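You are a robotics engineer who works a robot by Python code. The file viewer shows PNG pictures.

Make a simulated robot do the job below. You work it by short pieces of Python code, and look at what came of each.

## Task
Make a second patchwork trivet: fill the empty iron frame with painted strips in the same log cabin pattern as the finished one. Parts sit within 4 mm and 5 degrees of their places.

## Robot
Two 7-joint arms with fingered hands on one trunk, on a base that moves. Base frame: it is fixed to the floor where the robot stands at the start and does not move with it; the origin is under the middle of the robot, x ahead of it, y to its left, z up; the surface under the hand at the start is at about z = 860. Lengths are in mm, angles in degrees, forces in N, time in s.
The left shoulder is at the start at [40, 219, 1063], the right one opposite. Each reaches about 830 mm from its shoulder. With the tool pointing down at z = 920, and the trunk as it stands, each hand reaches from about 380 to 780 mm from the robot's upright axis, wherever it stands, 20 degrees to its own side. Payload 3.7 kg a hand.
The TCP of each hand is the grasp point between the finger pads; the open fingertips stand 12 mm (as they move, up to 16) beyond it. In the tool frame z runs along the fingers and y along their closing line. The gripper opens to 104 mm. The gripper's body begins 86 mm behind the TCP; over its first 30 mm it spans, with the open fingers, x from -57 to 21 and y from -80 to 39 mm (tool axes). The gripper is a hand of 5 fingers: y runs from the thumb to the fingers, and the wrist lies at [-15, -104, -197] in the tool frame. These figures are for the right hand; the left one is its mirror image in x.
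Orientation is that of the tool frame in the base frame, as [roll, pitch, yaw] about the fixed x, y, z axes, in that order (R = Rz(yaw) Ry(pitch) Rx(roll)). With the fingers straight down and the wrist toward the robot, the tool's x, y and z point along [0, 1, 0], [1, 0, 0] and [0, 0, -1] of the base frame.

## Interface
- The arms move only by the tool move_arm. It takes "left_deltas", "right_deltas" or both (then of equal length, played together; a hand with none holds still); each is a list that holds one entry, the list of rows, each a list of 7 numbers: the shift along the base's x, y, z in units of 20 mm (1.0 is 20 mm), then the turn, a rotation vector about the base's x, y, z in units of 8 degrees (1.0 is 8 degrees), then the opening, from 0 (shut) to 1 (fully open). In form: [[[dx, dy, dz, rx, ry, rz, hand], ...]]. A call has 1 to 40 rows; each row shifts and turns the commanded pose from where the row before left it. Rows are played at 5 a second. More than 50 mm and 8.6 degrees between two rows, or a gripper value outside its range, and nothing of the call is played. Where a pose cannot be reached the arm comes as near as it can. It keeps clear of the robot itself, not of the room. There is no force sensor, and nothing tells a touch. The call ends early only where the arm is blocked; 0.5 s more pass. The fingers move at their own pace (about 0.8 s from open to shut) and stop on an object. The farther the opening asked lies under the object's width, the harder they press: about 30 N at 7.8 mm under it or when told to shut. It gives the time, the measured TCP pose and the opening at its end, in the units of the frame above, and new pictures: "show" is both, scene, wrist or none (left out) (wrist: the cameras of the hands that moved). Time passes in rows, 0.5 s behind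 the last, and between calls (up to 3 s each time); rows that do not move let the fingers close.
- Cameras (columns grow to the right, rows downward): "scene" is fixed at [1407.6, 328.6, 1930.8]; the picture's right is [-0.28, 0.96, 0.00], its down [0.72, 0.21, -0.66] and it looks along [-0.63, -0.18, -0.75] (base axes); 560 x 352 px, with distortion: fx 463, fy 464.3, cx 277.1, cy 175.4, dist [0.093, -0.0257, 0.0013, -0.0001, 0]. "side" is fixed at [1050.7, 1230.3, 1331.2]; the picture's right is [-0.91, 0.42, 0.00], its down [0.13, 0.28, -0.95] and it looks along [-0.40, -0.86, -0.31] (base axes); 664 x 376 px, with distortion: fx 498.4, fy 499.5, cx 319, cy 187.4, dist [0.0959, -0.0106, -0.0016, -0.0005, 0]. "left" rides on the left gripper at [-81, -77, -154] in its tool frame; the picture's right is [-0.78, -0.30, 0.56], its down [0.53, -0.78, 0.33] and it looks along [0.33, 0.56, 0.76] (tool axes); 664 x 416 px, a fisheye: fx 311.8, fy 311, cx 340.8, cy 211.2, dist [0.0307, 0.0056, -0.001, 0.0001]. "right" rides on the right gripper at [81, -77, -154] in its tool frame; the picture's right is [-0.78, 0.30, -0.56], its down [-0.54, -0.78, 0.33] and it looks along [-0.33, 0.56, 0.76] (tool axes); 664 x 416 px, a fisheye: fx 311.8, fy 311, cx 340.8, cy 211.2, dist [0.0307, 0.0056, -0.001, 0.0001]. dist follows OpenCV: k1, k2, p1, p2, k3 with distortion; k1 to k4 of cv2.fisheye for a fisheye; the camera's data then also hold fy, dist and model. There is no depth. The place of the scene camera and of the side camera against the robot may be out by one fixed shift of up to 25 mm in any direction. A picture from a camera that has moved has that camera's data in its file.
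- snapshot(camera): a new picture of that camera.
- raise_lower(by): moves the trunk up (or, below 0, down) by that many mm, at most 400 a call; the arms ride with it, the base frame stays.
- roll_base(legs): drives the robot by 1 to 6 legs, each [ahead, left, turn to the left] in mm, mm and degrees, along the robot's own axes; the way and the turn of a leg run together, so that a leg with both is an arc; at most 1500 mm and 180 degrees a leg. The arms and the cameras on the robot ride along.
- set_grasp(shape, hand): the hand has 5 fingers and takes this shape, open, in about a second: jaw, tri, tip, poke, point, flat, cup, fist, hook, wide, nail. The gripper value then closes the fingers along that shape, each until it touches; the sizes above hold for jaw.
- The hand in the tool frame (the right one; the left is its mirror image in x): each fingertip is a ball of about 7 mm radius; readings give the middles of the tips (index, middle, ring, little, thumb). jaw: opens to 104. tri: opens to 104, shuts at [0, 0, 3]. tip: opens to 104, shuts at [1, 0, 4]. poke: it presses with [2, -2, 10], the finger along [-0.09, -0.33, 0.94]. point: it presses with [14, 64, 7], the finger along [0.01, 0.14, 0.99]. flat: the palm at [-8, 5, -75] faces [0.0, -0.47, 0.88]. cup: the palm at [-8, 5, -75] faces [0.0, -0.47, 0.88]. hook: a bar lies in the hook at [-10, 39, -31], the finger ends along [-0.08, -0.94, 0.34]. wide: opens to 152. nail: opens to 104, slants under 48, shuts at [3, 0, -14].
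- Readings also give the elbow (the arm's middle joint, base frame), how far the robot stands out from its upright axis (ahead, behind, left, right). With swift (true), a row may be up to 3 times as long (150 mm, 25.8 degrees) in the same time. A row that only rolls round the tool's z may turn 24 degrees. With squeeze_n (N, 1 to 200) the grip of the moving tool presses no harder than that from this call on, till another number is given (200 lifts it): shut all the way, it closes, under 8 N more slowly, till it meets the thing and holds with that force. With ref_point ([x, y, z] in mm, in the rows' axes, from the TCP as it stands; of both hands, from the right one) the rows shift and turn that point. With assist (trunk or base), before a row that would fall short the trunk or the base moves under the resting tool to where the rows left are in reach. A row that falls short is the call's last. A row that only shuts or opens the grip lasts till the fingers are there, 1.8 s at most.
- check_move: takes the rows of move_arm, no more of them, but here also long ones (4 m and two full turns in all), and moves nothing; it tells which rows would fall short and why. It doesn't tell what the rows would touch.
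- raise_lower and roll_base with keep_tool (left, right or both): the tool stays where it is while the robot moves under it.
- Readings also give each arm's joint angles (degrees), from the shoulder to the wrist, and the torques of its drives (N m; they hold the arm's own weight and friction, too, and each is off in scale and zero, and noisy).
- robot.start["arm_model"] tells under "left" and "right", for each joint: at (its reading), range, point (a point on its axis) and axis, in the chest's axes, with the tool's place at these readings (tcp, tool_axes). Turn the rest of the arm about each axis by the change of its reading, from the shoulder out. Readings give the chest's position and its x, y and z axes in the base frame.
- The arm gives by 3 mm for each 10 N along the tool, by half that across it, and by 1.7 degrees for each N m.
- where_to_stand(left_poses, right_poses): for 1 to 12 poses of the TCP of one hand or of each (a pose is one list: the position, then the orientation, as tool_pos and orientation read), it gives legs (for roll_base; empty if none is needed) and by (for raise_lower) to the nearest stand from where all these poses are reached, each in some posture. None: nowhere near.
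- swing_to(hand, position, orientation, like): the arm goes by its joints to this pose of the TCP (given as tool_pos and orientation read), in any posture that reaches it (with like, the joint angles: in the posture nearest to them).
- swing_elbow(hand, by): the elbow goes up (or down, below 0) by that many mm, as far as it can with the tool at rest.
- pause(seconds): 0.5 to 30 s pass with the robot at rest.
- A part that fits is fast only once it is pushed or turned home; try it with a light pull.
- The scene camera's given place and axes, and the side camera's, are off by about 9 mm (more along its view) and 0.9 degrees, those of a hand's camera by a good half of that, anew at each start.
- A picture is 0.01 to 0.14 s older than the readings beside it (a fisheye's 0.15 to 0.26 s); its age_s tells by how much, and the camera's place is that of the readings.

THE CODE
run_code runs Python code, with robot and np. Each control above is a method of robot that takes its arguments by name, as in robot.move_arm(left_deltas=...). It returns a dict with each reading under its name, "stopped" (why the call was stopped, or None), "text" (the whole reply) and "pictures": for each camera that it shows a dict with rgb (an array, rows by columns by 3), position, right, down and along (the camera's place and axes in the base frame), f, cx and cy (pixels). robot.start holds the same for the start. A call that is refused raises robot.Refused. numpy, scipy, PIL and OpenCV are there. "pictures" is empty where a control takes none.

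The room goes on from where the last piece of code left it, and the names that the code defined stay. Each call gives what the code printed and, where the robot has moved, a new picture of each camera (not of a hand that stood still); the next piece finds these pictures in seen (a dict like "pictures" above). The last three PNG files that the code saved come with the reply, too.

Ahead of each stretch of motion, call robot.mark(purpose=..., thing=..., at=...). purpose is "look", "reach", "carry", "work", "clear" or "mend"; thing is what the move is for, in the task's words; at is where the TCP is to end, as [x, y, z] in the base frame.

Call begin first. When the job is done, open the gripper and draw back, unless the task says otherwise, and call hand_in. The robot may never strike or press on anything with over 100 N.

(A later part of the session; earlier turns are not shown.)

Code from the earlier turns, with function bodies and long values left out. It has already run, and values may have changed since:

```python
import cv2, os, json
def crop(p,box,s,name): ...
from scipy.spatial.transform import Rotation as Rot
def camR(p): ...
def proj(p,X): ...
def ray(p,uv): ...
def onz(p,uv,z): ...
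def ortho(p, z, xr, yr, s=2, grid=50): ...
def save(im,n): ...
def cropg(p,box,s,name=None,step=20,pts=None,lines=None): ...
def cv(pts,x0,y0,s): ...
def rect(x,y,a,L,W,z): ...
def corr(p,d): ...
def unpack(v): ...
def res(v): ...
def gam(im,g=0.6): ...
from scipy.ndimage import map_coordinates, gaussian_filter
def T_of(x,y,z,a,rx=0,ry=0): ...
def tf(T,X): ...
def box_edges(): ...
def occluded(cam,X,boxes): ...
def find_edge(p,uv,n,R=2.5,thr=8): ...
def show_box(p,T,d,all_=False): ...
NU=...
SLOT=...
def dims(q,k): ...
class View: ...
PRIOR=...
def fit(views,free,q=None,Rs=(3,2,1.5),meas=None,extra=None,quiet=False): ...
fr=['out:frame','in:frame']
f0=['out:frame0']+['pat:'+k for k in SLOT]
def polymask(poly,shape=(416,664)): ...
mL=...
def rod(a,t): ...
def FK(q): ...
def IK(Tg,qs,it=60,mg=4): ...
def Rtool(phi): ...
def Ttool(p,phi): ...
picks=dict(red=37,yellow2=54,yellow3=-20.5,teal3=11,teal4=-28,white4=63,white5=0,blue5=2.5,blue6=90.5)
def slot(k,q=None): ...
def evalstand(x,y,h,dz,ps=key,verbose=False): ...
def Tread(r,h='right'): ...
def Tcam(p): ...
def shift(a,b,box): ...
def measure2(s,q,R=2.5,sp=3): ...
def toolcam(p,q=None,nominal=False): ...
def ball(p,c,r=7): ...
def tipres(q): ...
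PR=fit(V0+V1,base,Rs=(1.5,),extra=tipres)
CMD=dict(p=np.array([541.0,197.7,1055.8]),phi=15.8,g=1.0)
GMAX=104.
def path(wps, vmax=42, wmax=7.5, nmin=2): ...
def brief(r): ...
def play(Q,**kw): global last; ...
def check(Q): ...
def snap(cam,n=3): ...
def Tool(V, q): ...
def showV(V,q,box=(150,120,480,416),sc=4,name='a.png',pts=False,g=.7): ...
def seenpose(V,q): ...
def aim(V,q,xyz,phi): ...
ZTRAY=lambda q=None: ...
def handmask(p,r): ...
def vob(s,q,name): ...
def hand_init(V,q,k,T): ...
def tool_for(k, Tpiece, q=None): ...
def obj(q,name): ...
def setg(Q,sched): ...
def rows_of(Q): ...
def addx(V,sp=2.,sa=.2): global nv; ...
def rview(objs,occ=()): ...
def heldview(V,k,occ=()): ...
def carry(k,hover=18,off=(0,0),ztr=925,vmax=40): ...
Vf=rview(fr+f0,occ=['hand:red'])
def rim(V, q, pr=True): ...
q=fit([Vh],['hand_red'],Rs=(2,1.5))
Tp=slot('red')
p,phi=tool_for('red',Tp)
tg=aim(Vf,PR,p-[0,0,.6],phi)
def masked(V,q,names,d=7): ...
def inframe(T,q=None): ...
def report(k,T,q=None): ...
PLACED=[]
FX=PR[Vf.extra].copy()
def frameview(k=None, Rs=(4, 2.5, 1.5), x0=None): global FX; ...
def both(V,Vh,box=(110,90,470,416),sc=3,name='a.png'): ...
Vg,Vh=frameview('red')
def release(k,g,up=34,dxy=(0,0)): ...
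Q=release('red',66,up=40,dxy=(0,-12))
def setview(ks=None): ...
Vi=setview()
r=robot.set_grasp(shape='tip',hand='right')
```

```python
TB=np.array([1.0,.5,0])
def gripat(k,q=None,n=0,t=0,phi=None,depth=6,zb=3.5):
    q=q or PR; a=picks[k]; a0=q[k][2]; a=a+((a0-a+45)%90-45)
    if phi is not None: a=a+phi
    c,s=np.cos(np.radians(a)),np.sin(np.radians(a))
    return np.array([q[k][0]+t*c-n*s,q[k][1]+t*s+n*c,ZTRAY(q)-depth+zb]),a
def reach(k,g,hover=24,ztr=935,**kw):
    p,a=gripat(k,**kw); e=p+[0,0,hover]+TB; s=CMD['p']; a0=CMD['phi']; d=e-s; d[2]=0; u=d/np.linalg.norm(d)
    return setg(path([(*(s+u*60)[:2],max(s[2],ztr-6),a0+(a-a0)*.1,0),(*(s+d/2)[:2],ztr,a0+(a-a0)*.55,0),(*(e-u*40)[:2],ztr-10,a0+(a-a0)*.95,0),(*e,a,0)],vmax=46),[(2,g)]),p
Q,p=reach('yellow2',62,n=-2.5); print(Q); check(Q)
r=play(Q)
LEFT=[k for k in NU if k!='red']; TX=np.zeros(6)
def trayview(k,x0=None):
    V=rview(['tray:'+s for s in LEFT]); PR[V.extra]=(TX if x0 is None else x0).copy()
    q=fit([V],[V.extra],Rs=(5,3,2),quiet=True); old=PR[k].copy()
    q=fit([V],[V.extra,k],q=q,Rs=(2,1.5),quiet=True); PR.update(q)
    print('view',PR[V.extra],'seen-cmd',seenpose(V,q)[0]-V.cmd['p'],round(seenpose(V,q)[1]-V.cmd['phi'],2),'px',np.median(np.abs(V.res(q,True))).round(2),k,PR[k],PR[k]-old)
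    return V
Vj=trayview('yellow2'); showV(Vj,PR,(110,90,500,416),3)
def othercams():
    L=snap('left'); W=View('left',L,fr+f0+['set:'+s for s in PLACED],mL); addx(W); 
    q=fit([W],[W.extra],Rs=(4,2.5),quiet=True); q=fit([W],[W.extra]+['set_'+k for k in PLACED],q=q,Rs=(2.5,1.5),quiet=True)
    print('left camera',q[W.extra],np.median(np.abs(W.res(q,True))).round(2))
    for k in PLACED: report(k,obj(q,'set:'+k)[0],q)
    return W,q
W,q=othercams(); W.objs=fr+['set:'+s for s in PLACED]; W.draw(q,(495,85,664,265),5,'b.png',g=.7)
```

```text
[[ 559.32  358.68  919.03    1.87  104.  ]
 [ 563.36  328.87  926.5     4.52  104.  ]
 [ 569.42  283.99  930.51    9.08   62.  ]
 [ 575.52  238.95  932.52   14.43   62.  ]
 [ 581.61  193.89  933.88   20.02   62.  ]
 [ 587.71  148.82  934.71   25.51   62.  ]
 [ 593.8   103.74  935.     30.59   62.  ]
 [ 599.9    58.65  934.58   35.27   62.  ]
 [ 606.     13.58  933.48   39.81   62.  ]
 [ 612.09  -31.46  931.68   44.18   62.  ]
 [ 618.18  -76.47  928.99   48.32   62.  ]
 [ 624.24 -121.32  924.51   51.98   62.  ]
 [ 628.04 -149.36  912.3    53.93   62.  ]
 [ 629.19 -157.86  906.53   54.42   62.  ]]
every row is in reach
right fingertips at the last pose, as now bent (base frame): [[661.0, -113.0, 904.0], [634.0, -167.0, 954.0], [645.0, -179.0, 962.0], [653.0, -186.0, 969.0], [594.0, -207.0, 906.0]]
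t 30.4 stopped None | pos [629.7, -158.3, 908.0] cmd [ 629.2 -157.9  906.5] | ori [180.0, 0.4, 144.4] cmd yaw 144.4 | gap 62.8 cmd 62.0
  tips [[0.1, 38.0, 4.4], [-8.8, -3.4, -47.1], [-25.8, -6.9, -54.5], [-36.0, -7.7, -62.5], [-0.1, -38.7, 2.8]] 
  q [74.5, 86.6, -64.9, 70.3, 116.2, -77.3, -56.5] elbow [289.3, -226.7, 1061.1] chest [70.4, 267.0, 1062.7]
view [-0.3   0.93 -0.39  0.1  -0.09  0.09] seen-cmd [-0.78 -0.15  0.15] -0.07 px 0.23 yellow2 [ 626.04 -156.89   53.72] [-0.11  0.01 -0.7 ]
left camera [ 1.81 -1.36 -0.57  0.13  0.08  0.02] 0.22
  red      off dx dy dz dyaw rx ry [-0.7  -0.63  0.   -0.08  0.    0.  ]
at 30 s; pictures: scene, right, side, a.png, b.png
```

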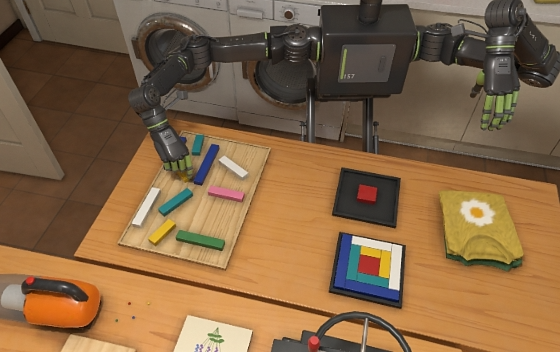

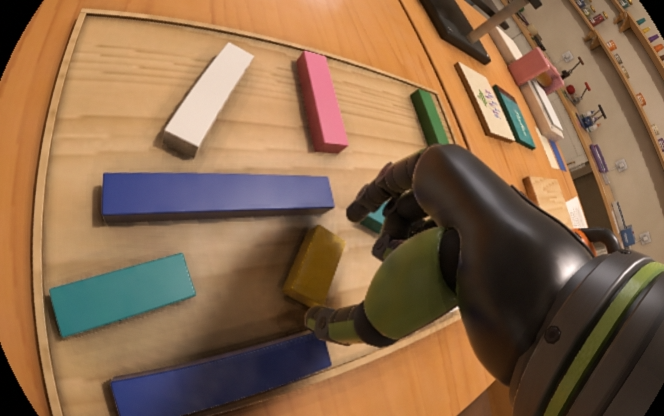

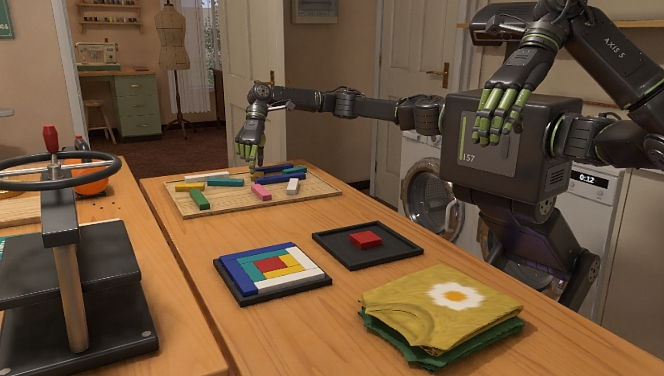

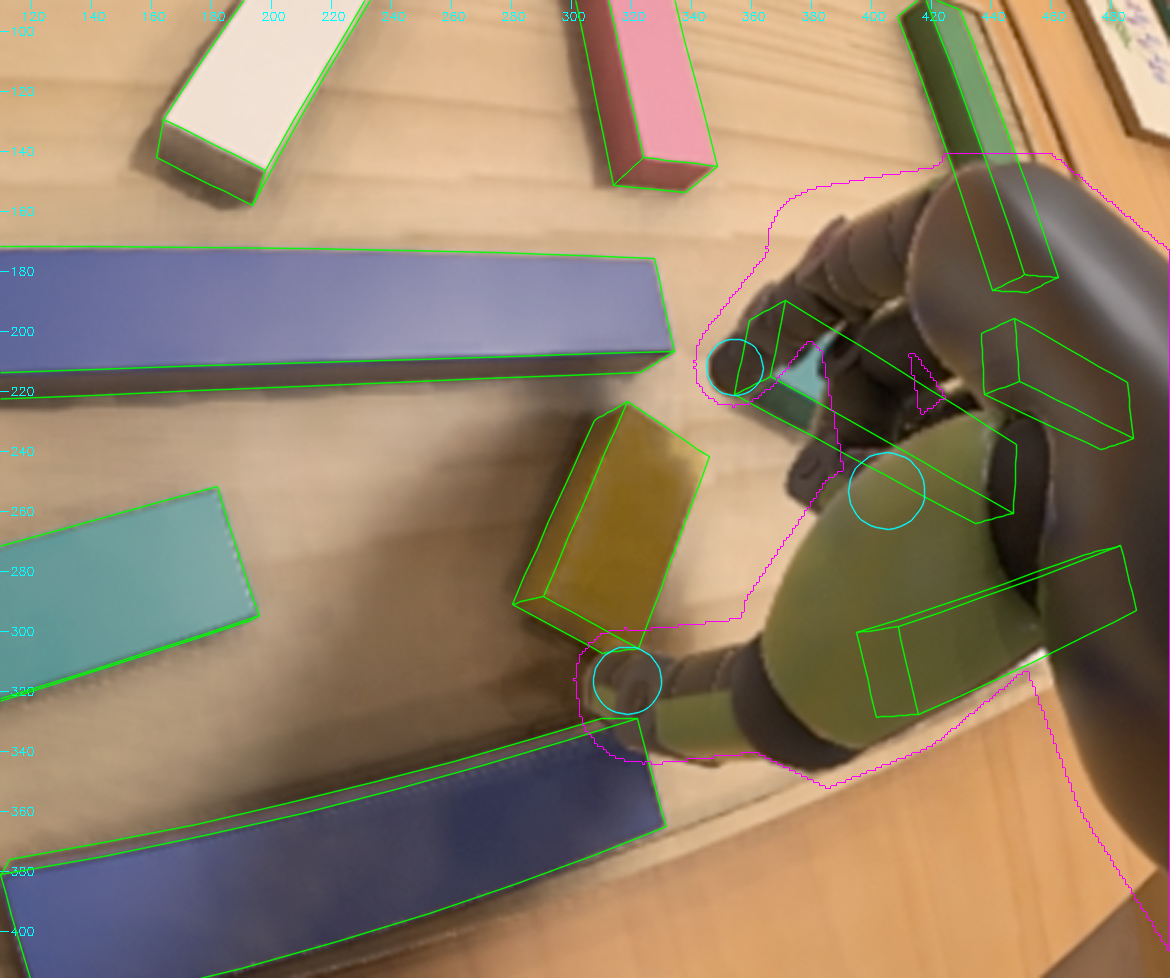

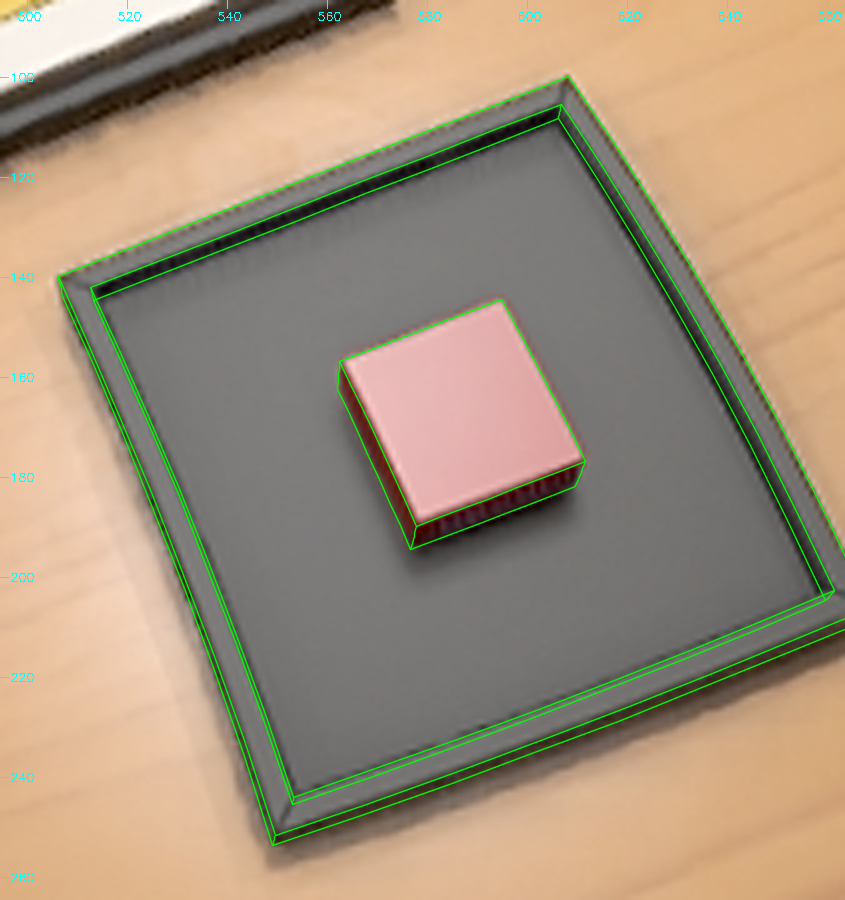

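```python
def grip(V,k,gclose=0,sq=15,**kw):
    p,a=gripat(k,**kw); tg=aim(V,PR,p,a); g=CMD['g']*GMAX
    assert np.linalg.norm(np.array(tg[:2])-CMD['p'][:2])<6 and abs(tg[3]-CMD['phi'])<4,tg
    Q=setg(path([(tg[0],tg[1],CMD['p'][2]-9,tg[3],0),(*tg,0)],vmax=14),[])
    Q=np.vstack([Q,[*tg,g],[*tg,gclose]]); print(Q); return play(Q,squeeze_n=sq)
def gripview(k,Vprev):
    V=rview(['tray:'+s for s in LEFT if s!=k],occ=['tray:'+k]); PR[V.extra]=PR[Vprev.extra].copy()
    q=fit([V],[V.extra],Rs=(4,2.5,1.5),quiet=True); PR.update(q)
    print('view',PR[V.extra],'seen-cmd',seenpose(V,q)[0]-V.cmd['p'],round(seenpose(V,q)[1]-V.cmd['phi'],2),'px',np.median(np.abs(V.res(q,True))).round(2))
    hand_init(V,PR,k,obj(PR,'tray:'+k)[0]); print('expected',PR['hand_'+k])
    Vh=heldview(V,k); q=fit([Vh],['hand_'+k],Rs=(4,2.5,1.5)); PR.update(q)
    return V,Vh
r=grip(Vj,'yellow2',n=-2,depth=6.5,zb=3.6)
Vk,Vh=gripview('yellow2',Vj); both(Vk,Vh,(200,130,450,380),4)
```

```text
[[ 628.81 -157.89  903.48   54.1    62.  ]
 [ 628.44 -157.92  894.28   53.79   62.  ]
 [ 628.44 -157.92  885.06   53.79   62.  ]
 [ 628.44 -157.92  881.98   53.79   62.  ]
 [ 628.44 -157.92  881.98   53.79   62.  ]
 [ 628.44 -157.92  881.98   53.79    0.  ]]
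t 33.0 stopped None | pos [629.3, -159.0, 882.6] cmd [ 628.4 -157.9  882. ] | ori [180.0, 0.3, 143.8] cmd yaw 143.8 | gap 44.2 cmd 0.0
  tips [[0.3, 28.8, 3.8], [-9.0, -3.1, -54.8], [-25.3, -6.9, -61.1], [-35.9, -6.9, -67.3], [-0.1, -31.8, 3.0]] 
  q [71.2, 87.5, -66.7, 71.2, 118.5, -72.8, -58.3] elbow [288.3, -225.5, 1061.2] chest [70.4, 267.0, 1062.7]
view [-0.42 -1.14 -0.58 -0.   -0.09  0.05] seen-cmd [-0.78  0.69  0.44] 0.02 px 0.24
expected [  1.5    0.68   2.61 -90.09   0.02   0.02]
hand_yellow2 [  1.39   1.62   2.67 -90.79  -1.36   0.83] +- [0.29 0.29 0.54 0.38 0.61 0.52]
median px [('right', 71, 0.26)]
at 33 s; pictures: scene, right, side, a.png
```

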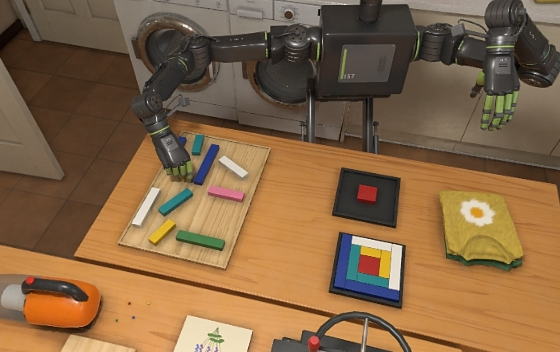

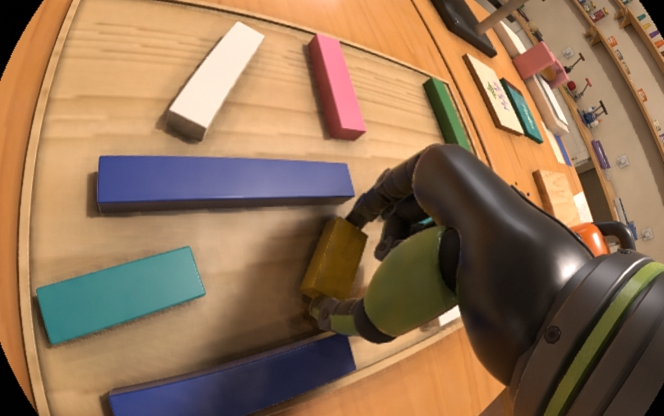

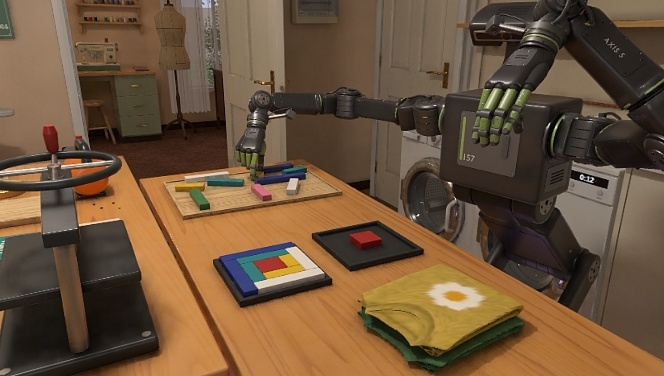

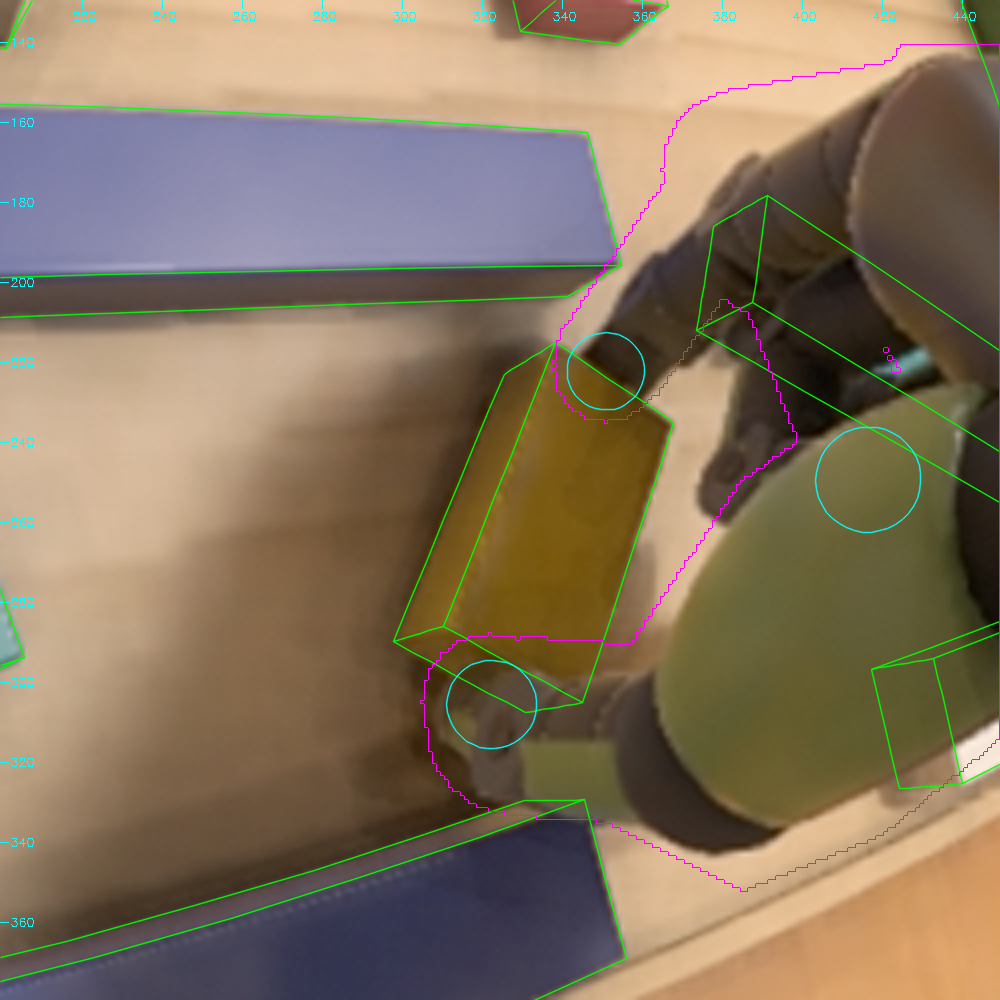

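```python
LEFT.remove('yellow2')
Q,p=carry('yellow2',hover=22,off=(-3,0),ztr=925,vmax=42); print(Q); check(Q)
robot.mark(purpose='carry',thing='short yellow strip',at=[float(x) for x in p.round()])
r=play(Q)
Vl,Vh=frameview('yellow2',Rs=(5,3,2,1.5),x0=np.zeros(6)); both(Vl,Vh,(110,60,520,416))
```

```text
[[ 628.44 -157.92  891.52   53.79    0.  ]
 [ 625.75 -145.03  913.34   54.96    0.  ]
 [ 617.4  -105.    921.45   58.36    0.  ]
 [ 608.84  -63.96  922.94   61.34    0.  ]
 [ 600.27  -22.89  923.87   64.11    0.  ]
 [ 591.71   18.18  924.47   66.82    0.  ]
 [ 583.14   59.25  924.83   69.55    0.  ]
 [ 574.57  100.33  924.99   72.35    0.  ]
 [ 566.01  141.41  924.9    75.31    0.  ]
 [ 557.44  182.48  924.49   78.38    0.  ]
 [ 548.87  223.55  923.75   81.5     0.  ]
 [ 540.31  264.61  922.61   84.61    0.  ]
 [ 531.75  305.65  920.92   87.63    0.  ]
 [ 523.22  346.52  917.29   90.39    0.  ]
 [ 517.87  372.18  906.06   91.98    0.  ]
 [ 516.19  380.23  901.24   92.44    0.  ]]
every row is in reach
right fingertips at the last pose, as now bent (base frame): [[514.0, 409.0, 898.0], [524.0, 377.0, 956.0], [541.0, 374.0, 963.0], [552.0, 375.0, 969.0], [517.0, 348.0, 899.0]]
t 37.4 stopped None | pos [515.5, 378.9, 901.0] cmd [516.2 380.2 901.2] | ori [-179.8, -0.2, -177.6] cmd yaw 182.4 | gap 43.7 cmd 0.0
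  tips [[-0.1, 28.1, 4.1], [-9.8, -2.7, -59.0], [-25.1, -3.5, -66.5], [-36.3, -5.3, -70.7], [-0.1, -31.8, 3.0]] 
  q [83.9, 32.8, -76.2, 100.3, 93.4, -65.0, -10.8] elbow [475.5, -6.6, 1041.7] chest [69.3, 268.6, 1067.7]
view [-0.47  0.65  0.01  0.08 -0.14  0.11] seen-cmd [-1.35 -0.7  -1.09] -0.15 px 0.2
hand_yellow2 [  0.41   1.56   2.3  -89.19   0.89   1.28] +- [0.26 0.35 0.5  0.5  0.66 0.86]
median px [('right', 62, 0.22)]
  yellow2  off dx dy dz dyaw rx ry [-1.85  0.76 20.14  1.45  1.22  1.45]
at 37 s; pictures: scene, right, side, a.png
```

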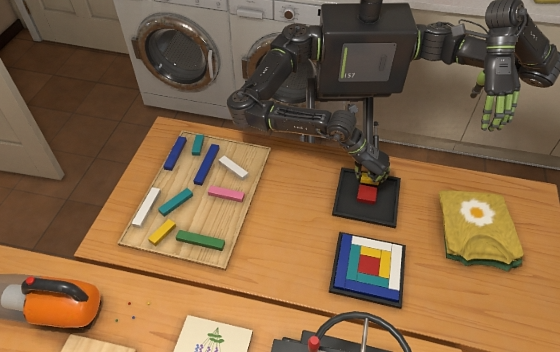

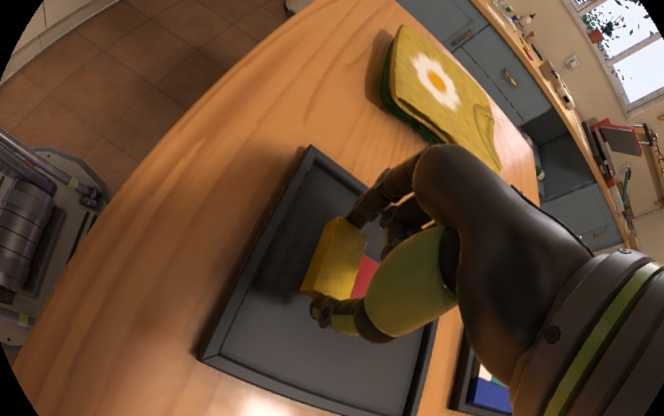

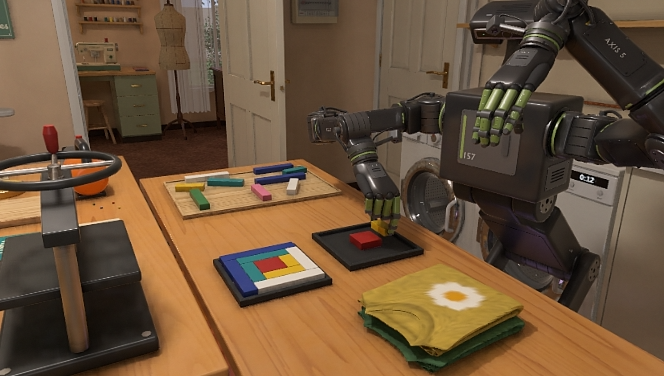

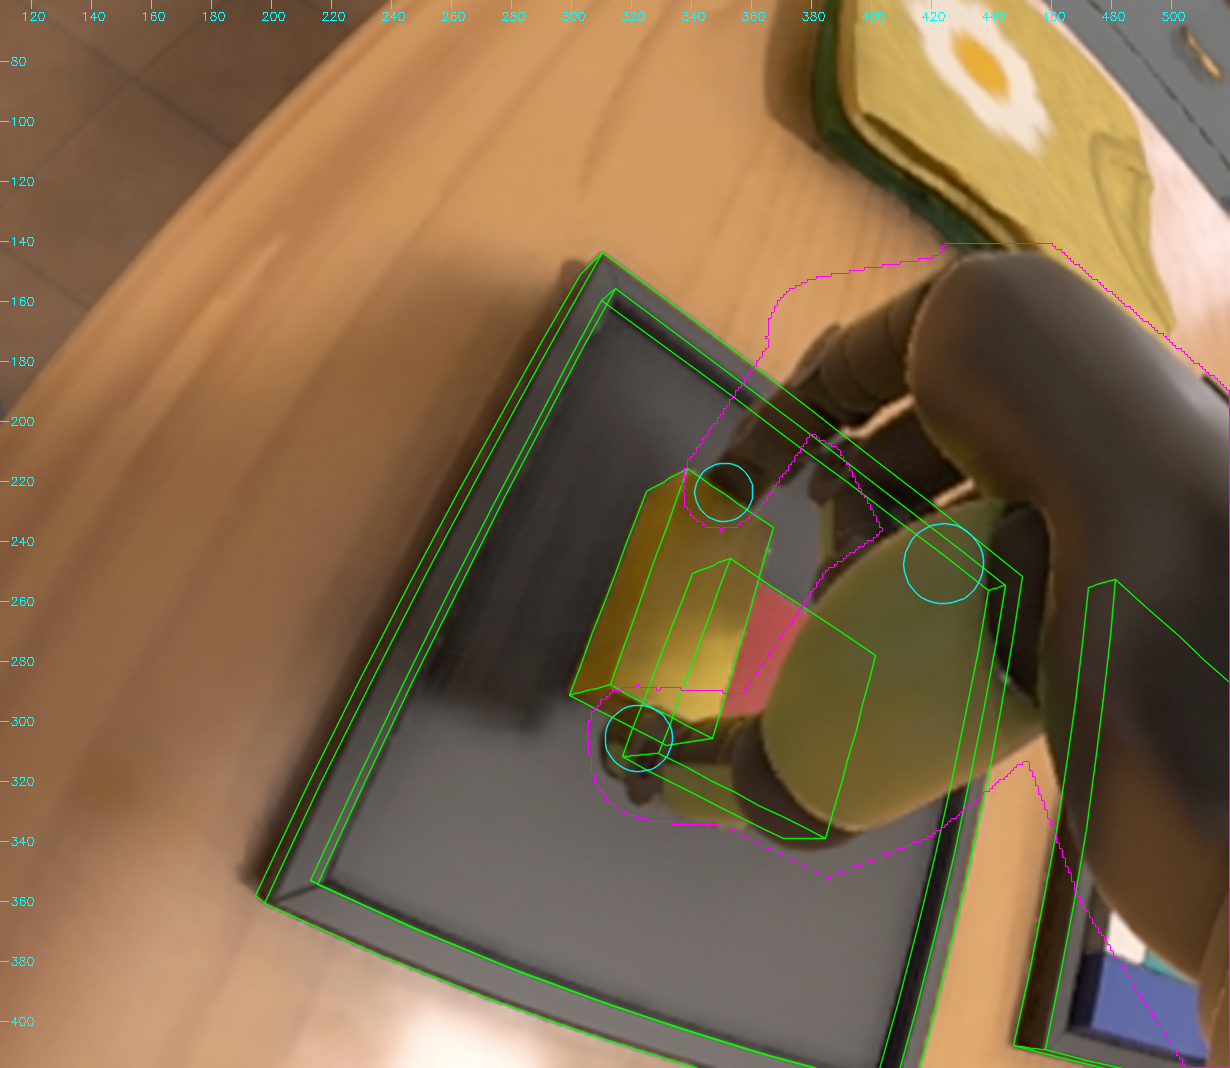

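```python
def target(k,d=(0,0,0)):
    T=slot(k); Rf=T_of(0,0,0,PR['frame'][2])[:3,:3]; T=T.copy(); T[:3,3]+=Rf@np.array([d[0],d[1],0]); T[:3,:3]=T_of(0,0,0,d[2])[:3,:3]@T[:3,:3]; return T
def lower(V,k,d,out,dz=-.3,vmax=10,mid=9):
    p,phi=tool_for(k,target(k,d)); tg=aim(V,PR,p+[0,0,dz],phi); o=np.array(out,float); z=p[2]+(tg[2]-p[2]-dz)
    assert np.linalg.norm(np.array(tg[:2])-CMD['p'][:2])<8 and abs(tg[3]-CMD['phi'])<4,tg
    w=[(tg[0]+o[0],tg[1]+o[1],z+14,tg[3],0),(tg[0],tg[1],max(z+14-mid,tg[2]+1),tg[3],0),(*tg,0)]
    Q=setg(path(w,vmax=vmax),[]); print(Q); return play(Q)
PR['hand_yellow2'][3]=-89.8
r=lower(Vl,'yellow2',(-.5,-.4,0),(-2,0),dz=0,mid=11)
Vm,Vh=frameview('yellow2'); both(Vm,Vh,(250,170,420,350),6)
```

```text
[[515.89 379.8  899.67  92.12   0.  ]
 [515.62 379.11 894.79  91.6    0.  ]
 [517.06 379.11 887.67  91.6    0.  ]
 [517.61 379.11 882.76  91.6    0.  ]
 [517.61 379.11 881.11  91.6    0.  ]]
t 38.6 stopped None | pos [516.4, 377.6, 880.9] cmd [517.6 379.1 881.1] | ori [-179.9, -0.1, -178.1] cmd yaw 181.6 | gap 43.7 cmd 0.0
  tips [[-0.1, 28.1, 4.1], [-9.8, -2.7, -59.0], [-25.1, -3.5, -66.5], [-36.3, -5.3, -70.7], [-0.1, -31.8, 3.0]] 
  q [81.7, 33.1, -77.1, 100.5, 91.3, -63.2, -10.9] elbow [475.1, -8.1, 1033.5] chest [69.3, 268.6, 1067.7]
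view [ 0.47  1.31 -0.29  0.15 -0.08  0.05] seen-cmd [-0.78 -1.04  0.51] 0.29 px 0.25
hand_yellow2 [  0.68   1.86   2.64 -89.83   0.23   0.74] +- [0.25 0.3  0.49 0.47 0.59 0.88]
median px [('right', 72, 0.13)]
  yellow2  off dx dy dz dyaw rx ry [-0.18 -1.05  1.95  0.41  0.56  0.89]
at 39 s; pictures: scene, right, side, a.png
```

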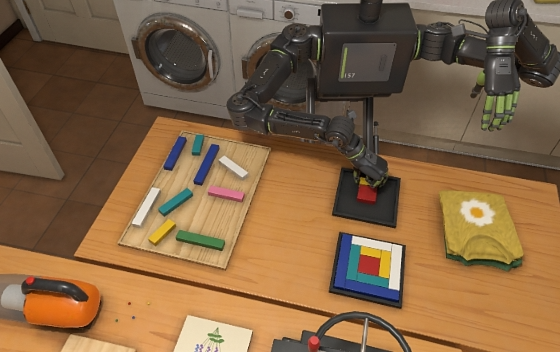

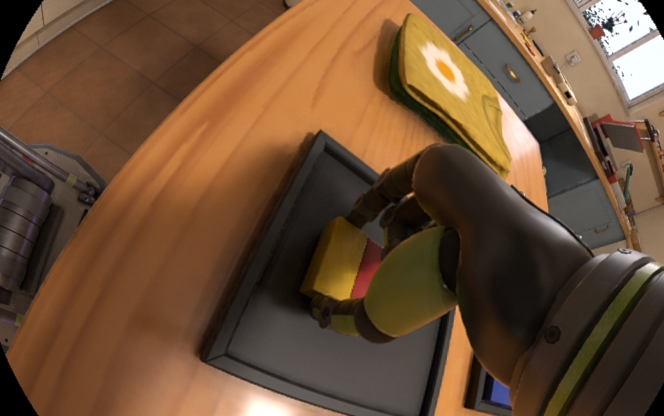

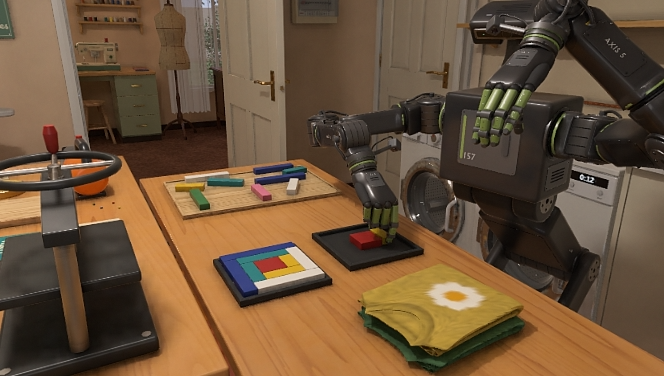

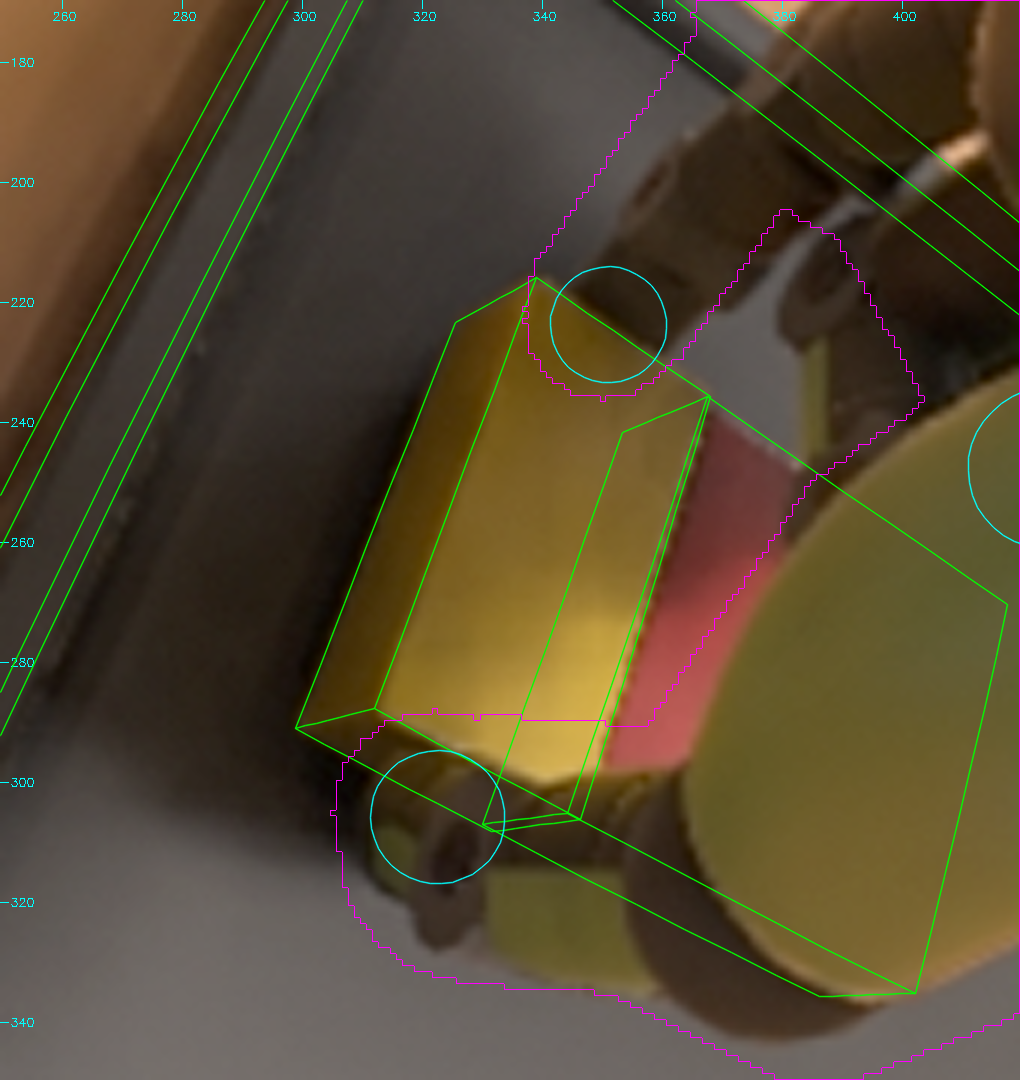

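```python
def seat_release(k,g,down=0,adj=(0,0,0),up=32,dxy=(0,-10)):
    T=Vh.ob(PR,'hand:'+k)[0]; PR['set_'+k]=np.array([T[0,3]+adj[0],T[1,3]+adj[1],np.degrees(np.arctan2(T[1,0],T[0,0]))+adj[2]])
    s=CMD['p']+[adj[0],adj[1],-down]; a=CMD['phi']+adj[2]; g0=CMD['g']*GMAX
    Q=([[*s,a,g0]] if down or any(adj) else [])+[[*s,a,g]]
    Q+=[[s[0]+dxy[0]*f2,s[1]+dxy[1]*f2,s[2]+up*f,a,g] for f,f2 in((.15,0),(.55,0),(.88,.6),(1,1))]
    PLACED.append(k); return np.array(Q)
Q=seat_release('yellow2',66,down=1.6); print(Q)
robot.mark(purpose='clear',thing='short yellow strip',at=[float(x) for x in Q[-1,:3].round()])
r=play(Q)
Vn=setview(); both(Vn,None,(150,110,480,416),3,'c.png')
Q,p=reach('yellow3',90); check(Q)
robot.mark(purpose='reach',thing='long yellow strip',at=[float(x) for x in p.round()])
r=play(Q)
Vo=trayview('yellow3'); showV(Vo,PR,(110,90,500,416),3)
W,q=othercams(); W.objs=fr+['set:'+s for s in PLACED]; W.draw(q,(495,85,664,265),5,'b.png',g=.7)
```

```text
[[517.61 379.11 879.51  91.6    0.  ]
 [517.61 379.11 879.51  91.6   66.  ]
 [517.61 379.11 884.31  91.6   66.  ]
 [517.61 379.11 897.11  91.6   66.  ]
 [517.61 373.11 907.67  91.6   66.  ]
 [517.61 369.11 911.51  91.6   66.  ]]
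t 40.9 stopped None | pos [517.9, 368.3, 911.9] cmd [517.6 369.1 911.5] | ori [-179.9, -0.1, -178.1] cmd yaw 181.6 | gap 66.4 cmd 66.0
  tips [[-0.3, 40.5, 4.3], [-9.8, -4.4, -47.2], [-24.5, -6.6, -54.2], [-35.9, -7.2, -61.9], [-0.9, -40.7, 2.5]] 
  q [84.2, 34.5, -74.7, 101.2, 94.3, -66.4, -10.9] elbow [472.7, -15.2, 1040.6] chest [69.2, 268.6, 1067.7]
view [ 1.9   0.56  2.39 -0.14 -0.2  -0.06] seen-cmd [-0.01 -0.18 -2.17] 0.14 px 0.24
  red      off dx dy dz dyaw rx ry [-1.17 -0.57  0.    0.48  0.    0.  ]
  yellow2  off dx dy dz dyaw rx ry [-0.17 -1.64  0.    0.91  0.    0.  ]
every row is in reach
right fingertips at the last pose, as now bent (base frame): [[868.0, -145.0, 903.0], [823.0, -138.0, 954.0], [815.0, -152.0, 962.0], [810.0, -162.0, 969.0], [792.0, -118.0, 904.0]]
t 45.1 stopped None | pos [830.2, -130.8, 906.8] cmd [ 831.5 -130.6  906.5] | ori [-179.9, 0.4, 69.5] cmd yaw 69.4 | gap 89.6 cmd 90.0
  tips [[-0.3, 52.5, 3.6], [-9.8, -4.4, -47.2], [-24.5, -6.6, -54.2], [-35.9, -7.2, -61.9], [-1.0, -53.2, 3.2]] 
  q [89.0, 51.9, -76.2, 39.8, 64.0, -64.1, 25.8] elbow [436.8, -102.5, 1068.2] chest [69.7, 267.8, 1067.0]
view [ 0.59  1.57 -0.55 -0.01 -0.12  0.08] seen-cmd [-2.88 -0.06 -0.29] 0.2 px 0.18 yellow3 [ 830.18 -131.11  159.42] [-0.32  0.03  0.01]
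left camera [ 2.06  0.29 -1.06  0.16  0.07  0.13] 0.22
  red      off dx dy dz dyaw rx ry [-1.03 -0.7   0.   -0.25  0.    0.  ]
  yellow2  off dx dy dz dyaw rx ry [-0.84 -1.79  0.    0.83  0.    0.  ]
at 45 s; pictures: scene, right, side, c.png, a.png, b.png
```

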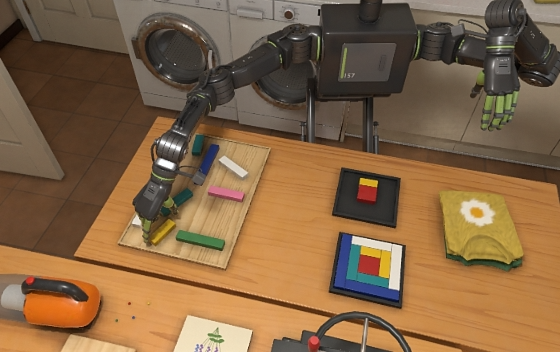

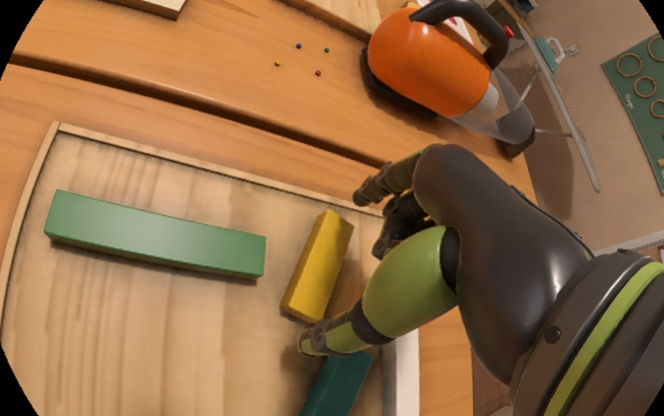

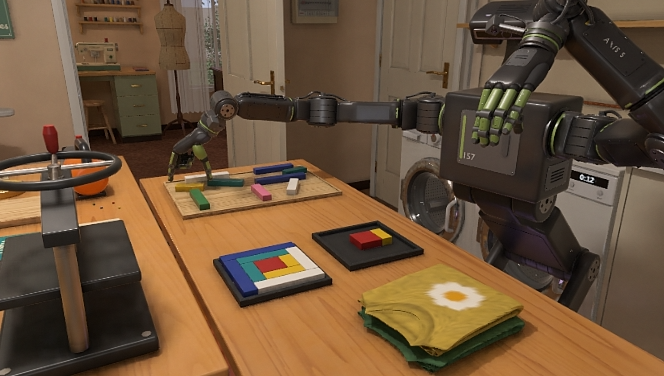

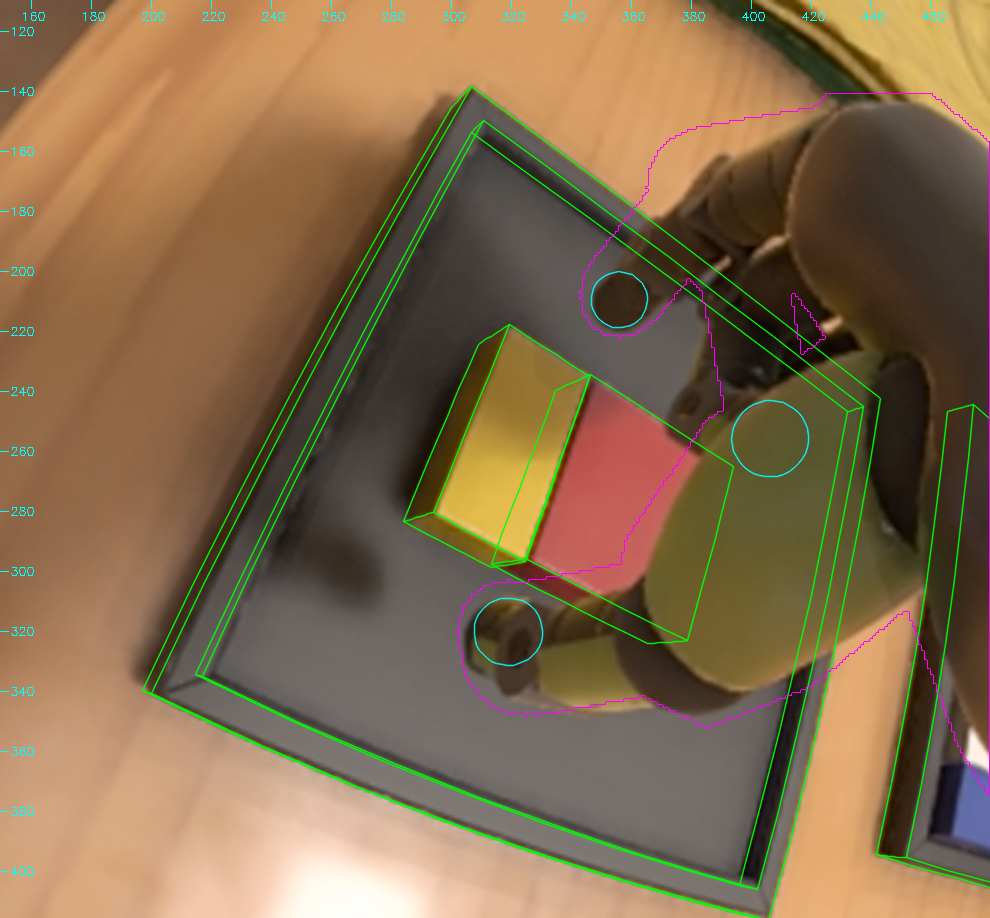

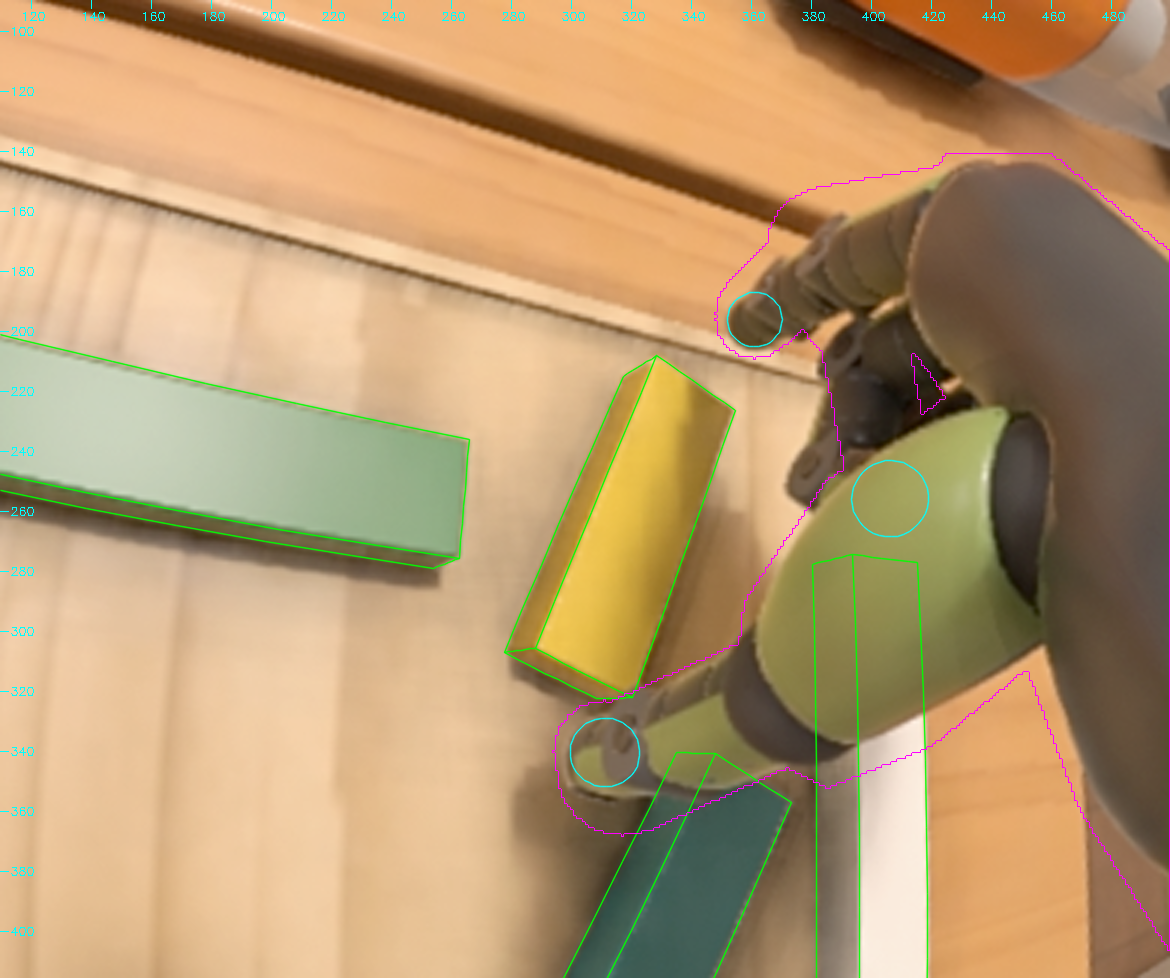

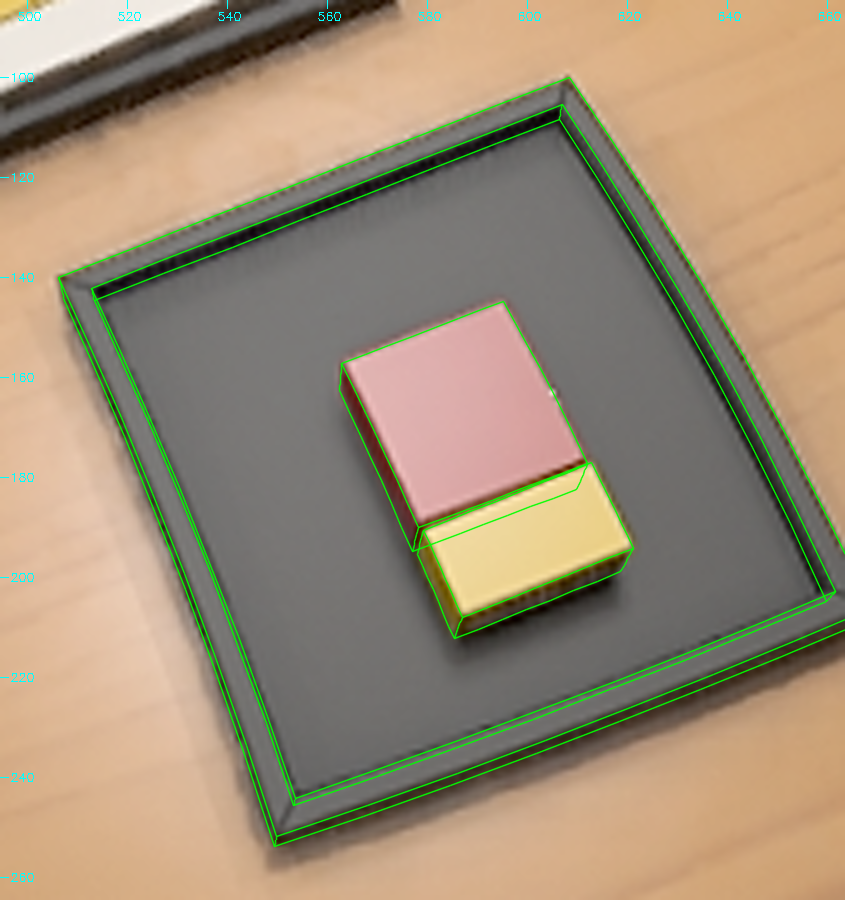

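```python
PR['set_red']=np.array([*target('red',(-.8,-.6,0))[:2,3],PR['frame'][2]-.2]); PR['set_yellow2']=q['set_yellow2'].copy()
r=grip(Vo,'yellow3',n=-.3,t=-.5,depth=6.2,zb=3.5)
Vp,Vh=gripview('yellow3',Vo); both(Vp,Vh,(200,130,450,380),4)
```

```text
[[ 831.97 -130.89  903.58  -20.68   90.  ]
 [ 832.49 -131.16  894.62  -20.78   90.  ]
 [ 832.49 -131.16  885.62  -20.78   90.  ]
 [ 832.49 -131.16  882.62  -20.78   90.  ]
 [ 832.49 -131.16  882.62  -20.78   90.  ]
 [ 832.49 -131.16  882.62  -20.78    0.  ]]
t 48.3 stopped None | pos [830.6, -131.0, 882.3] cmd [ 832.5 -131.2  882.6] | ori [179.8, 0.0, 69.3] cmd yaw 69.2 | gap 73.3 cmd 0.0
  tips [[0.4, 42.7, 4.2], [-9.1, -3.3, -59.4], [-24.4, -5.3, -65.1], [-37.2, -5.9, -69.7], [0.0, -43.3, 2.8]] 
  q [85.9, 52.4, -75.8, 40.9, 63.6, -61.4, 27.8] elbow [437.6, -103.6, 1056.2] chest [69.7, 267.7, 1067.0]
view [ 0.59  1.67  0.99 -0.07 -0.34 -0.16] seen-cmd [-2.54 -0.15 -0.49] 0.01 px 0.27
expected [ 0.28 -0.14  2.9  90.2   0.21  0.07]
hand_yellow3 [ 0.59  1.    2.69 90.78  1.17 -0.99] +- [0.27 0.27 0.52 0.35 0.54 0.64]
median px [('right', 76, 0.17)]
at 48 s; pictures: scene, right, side, a.png
```

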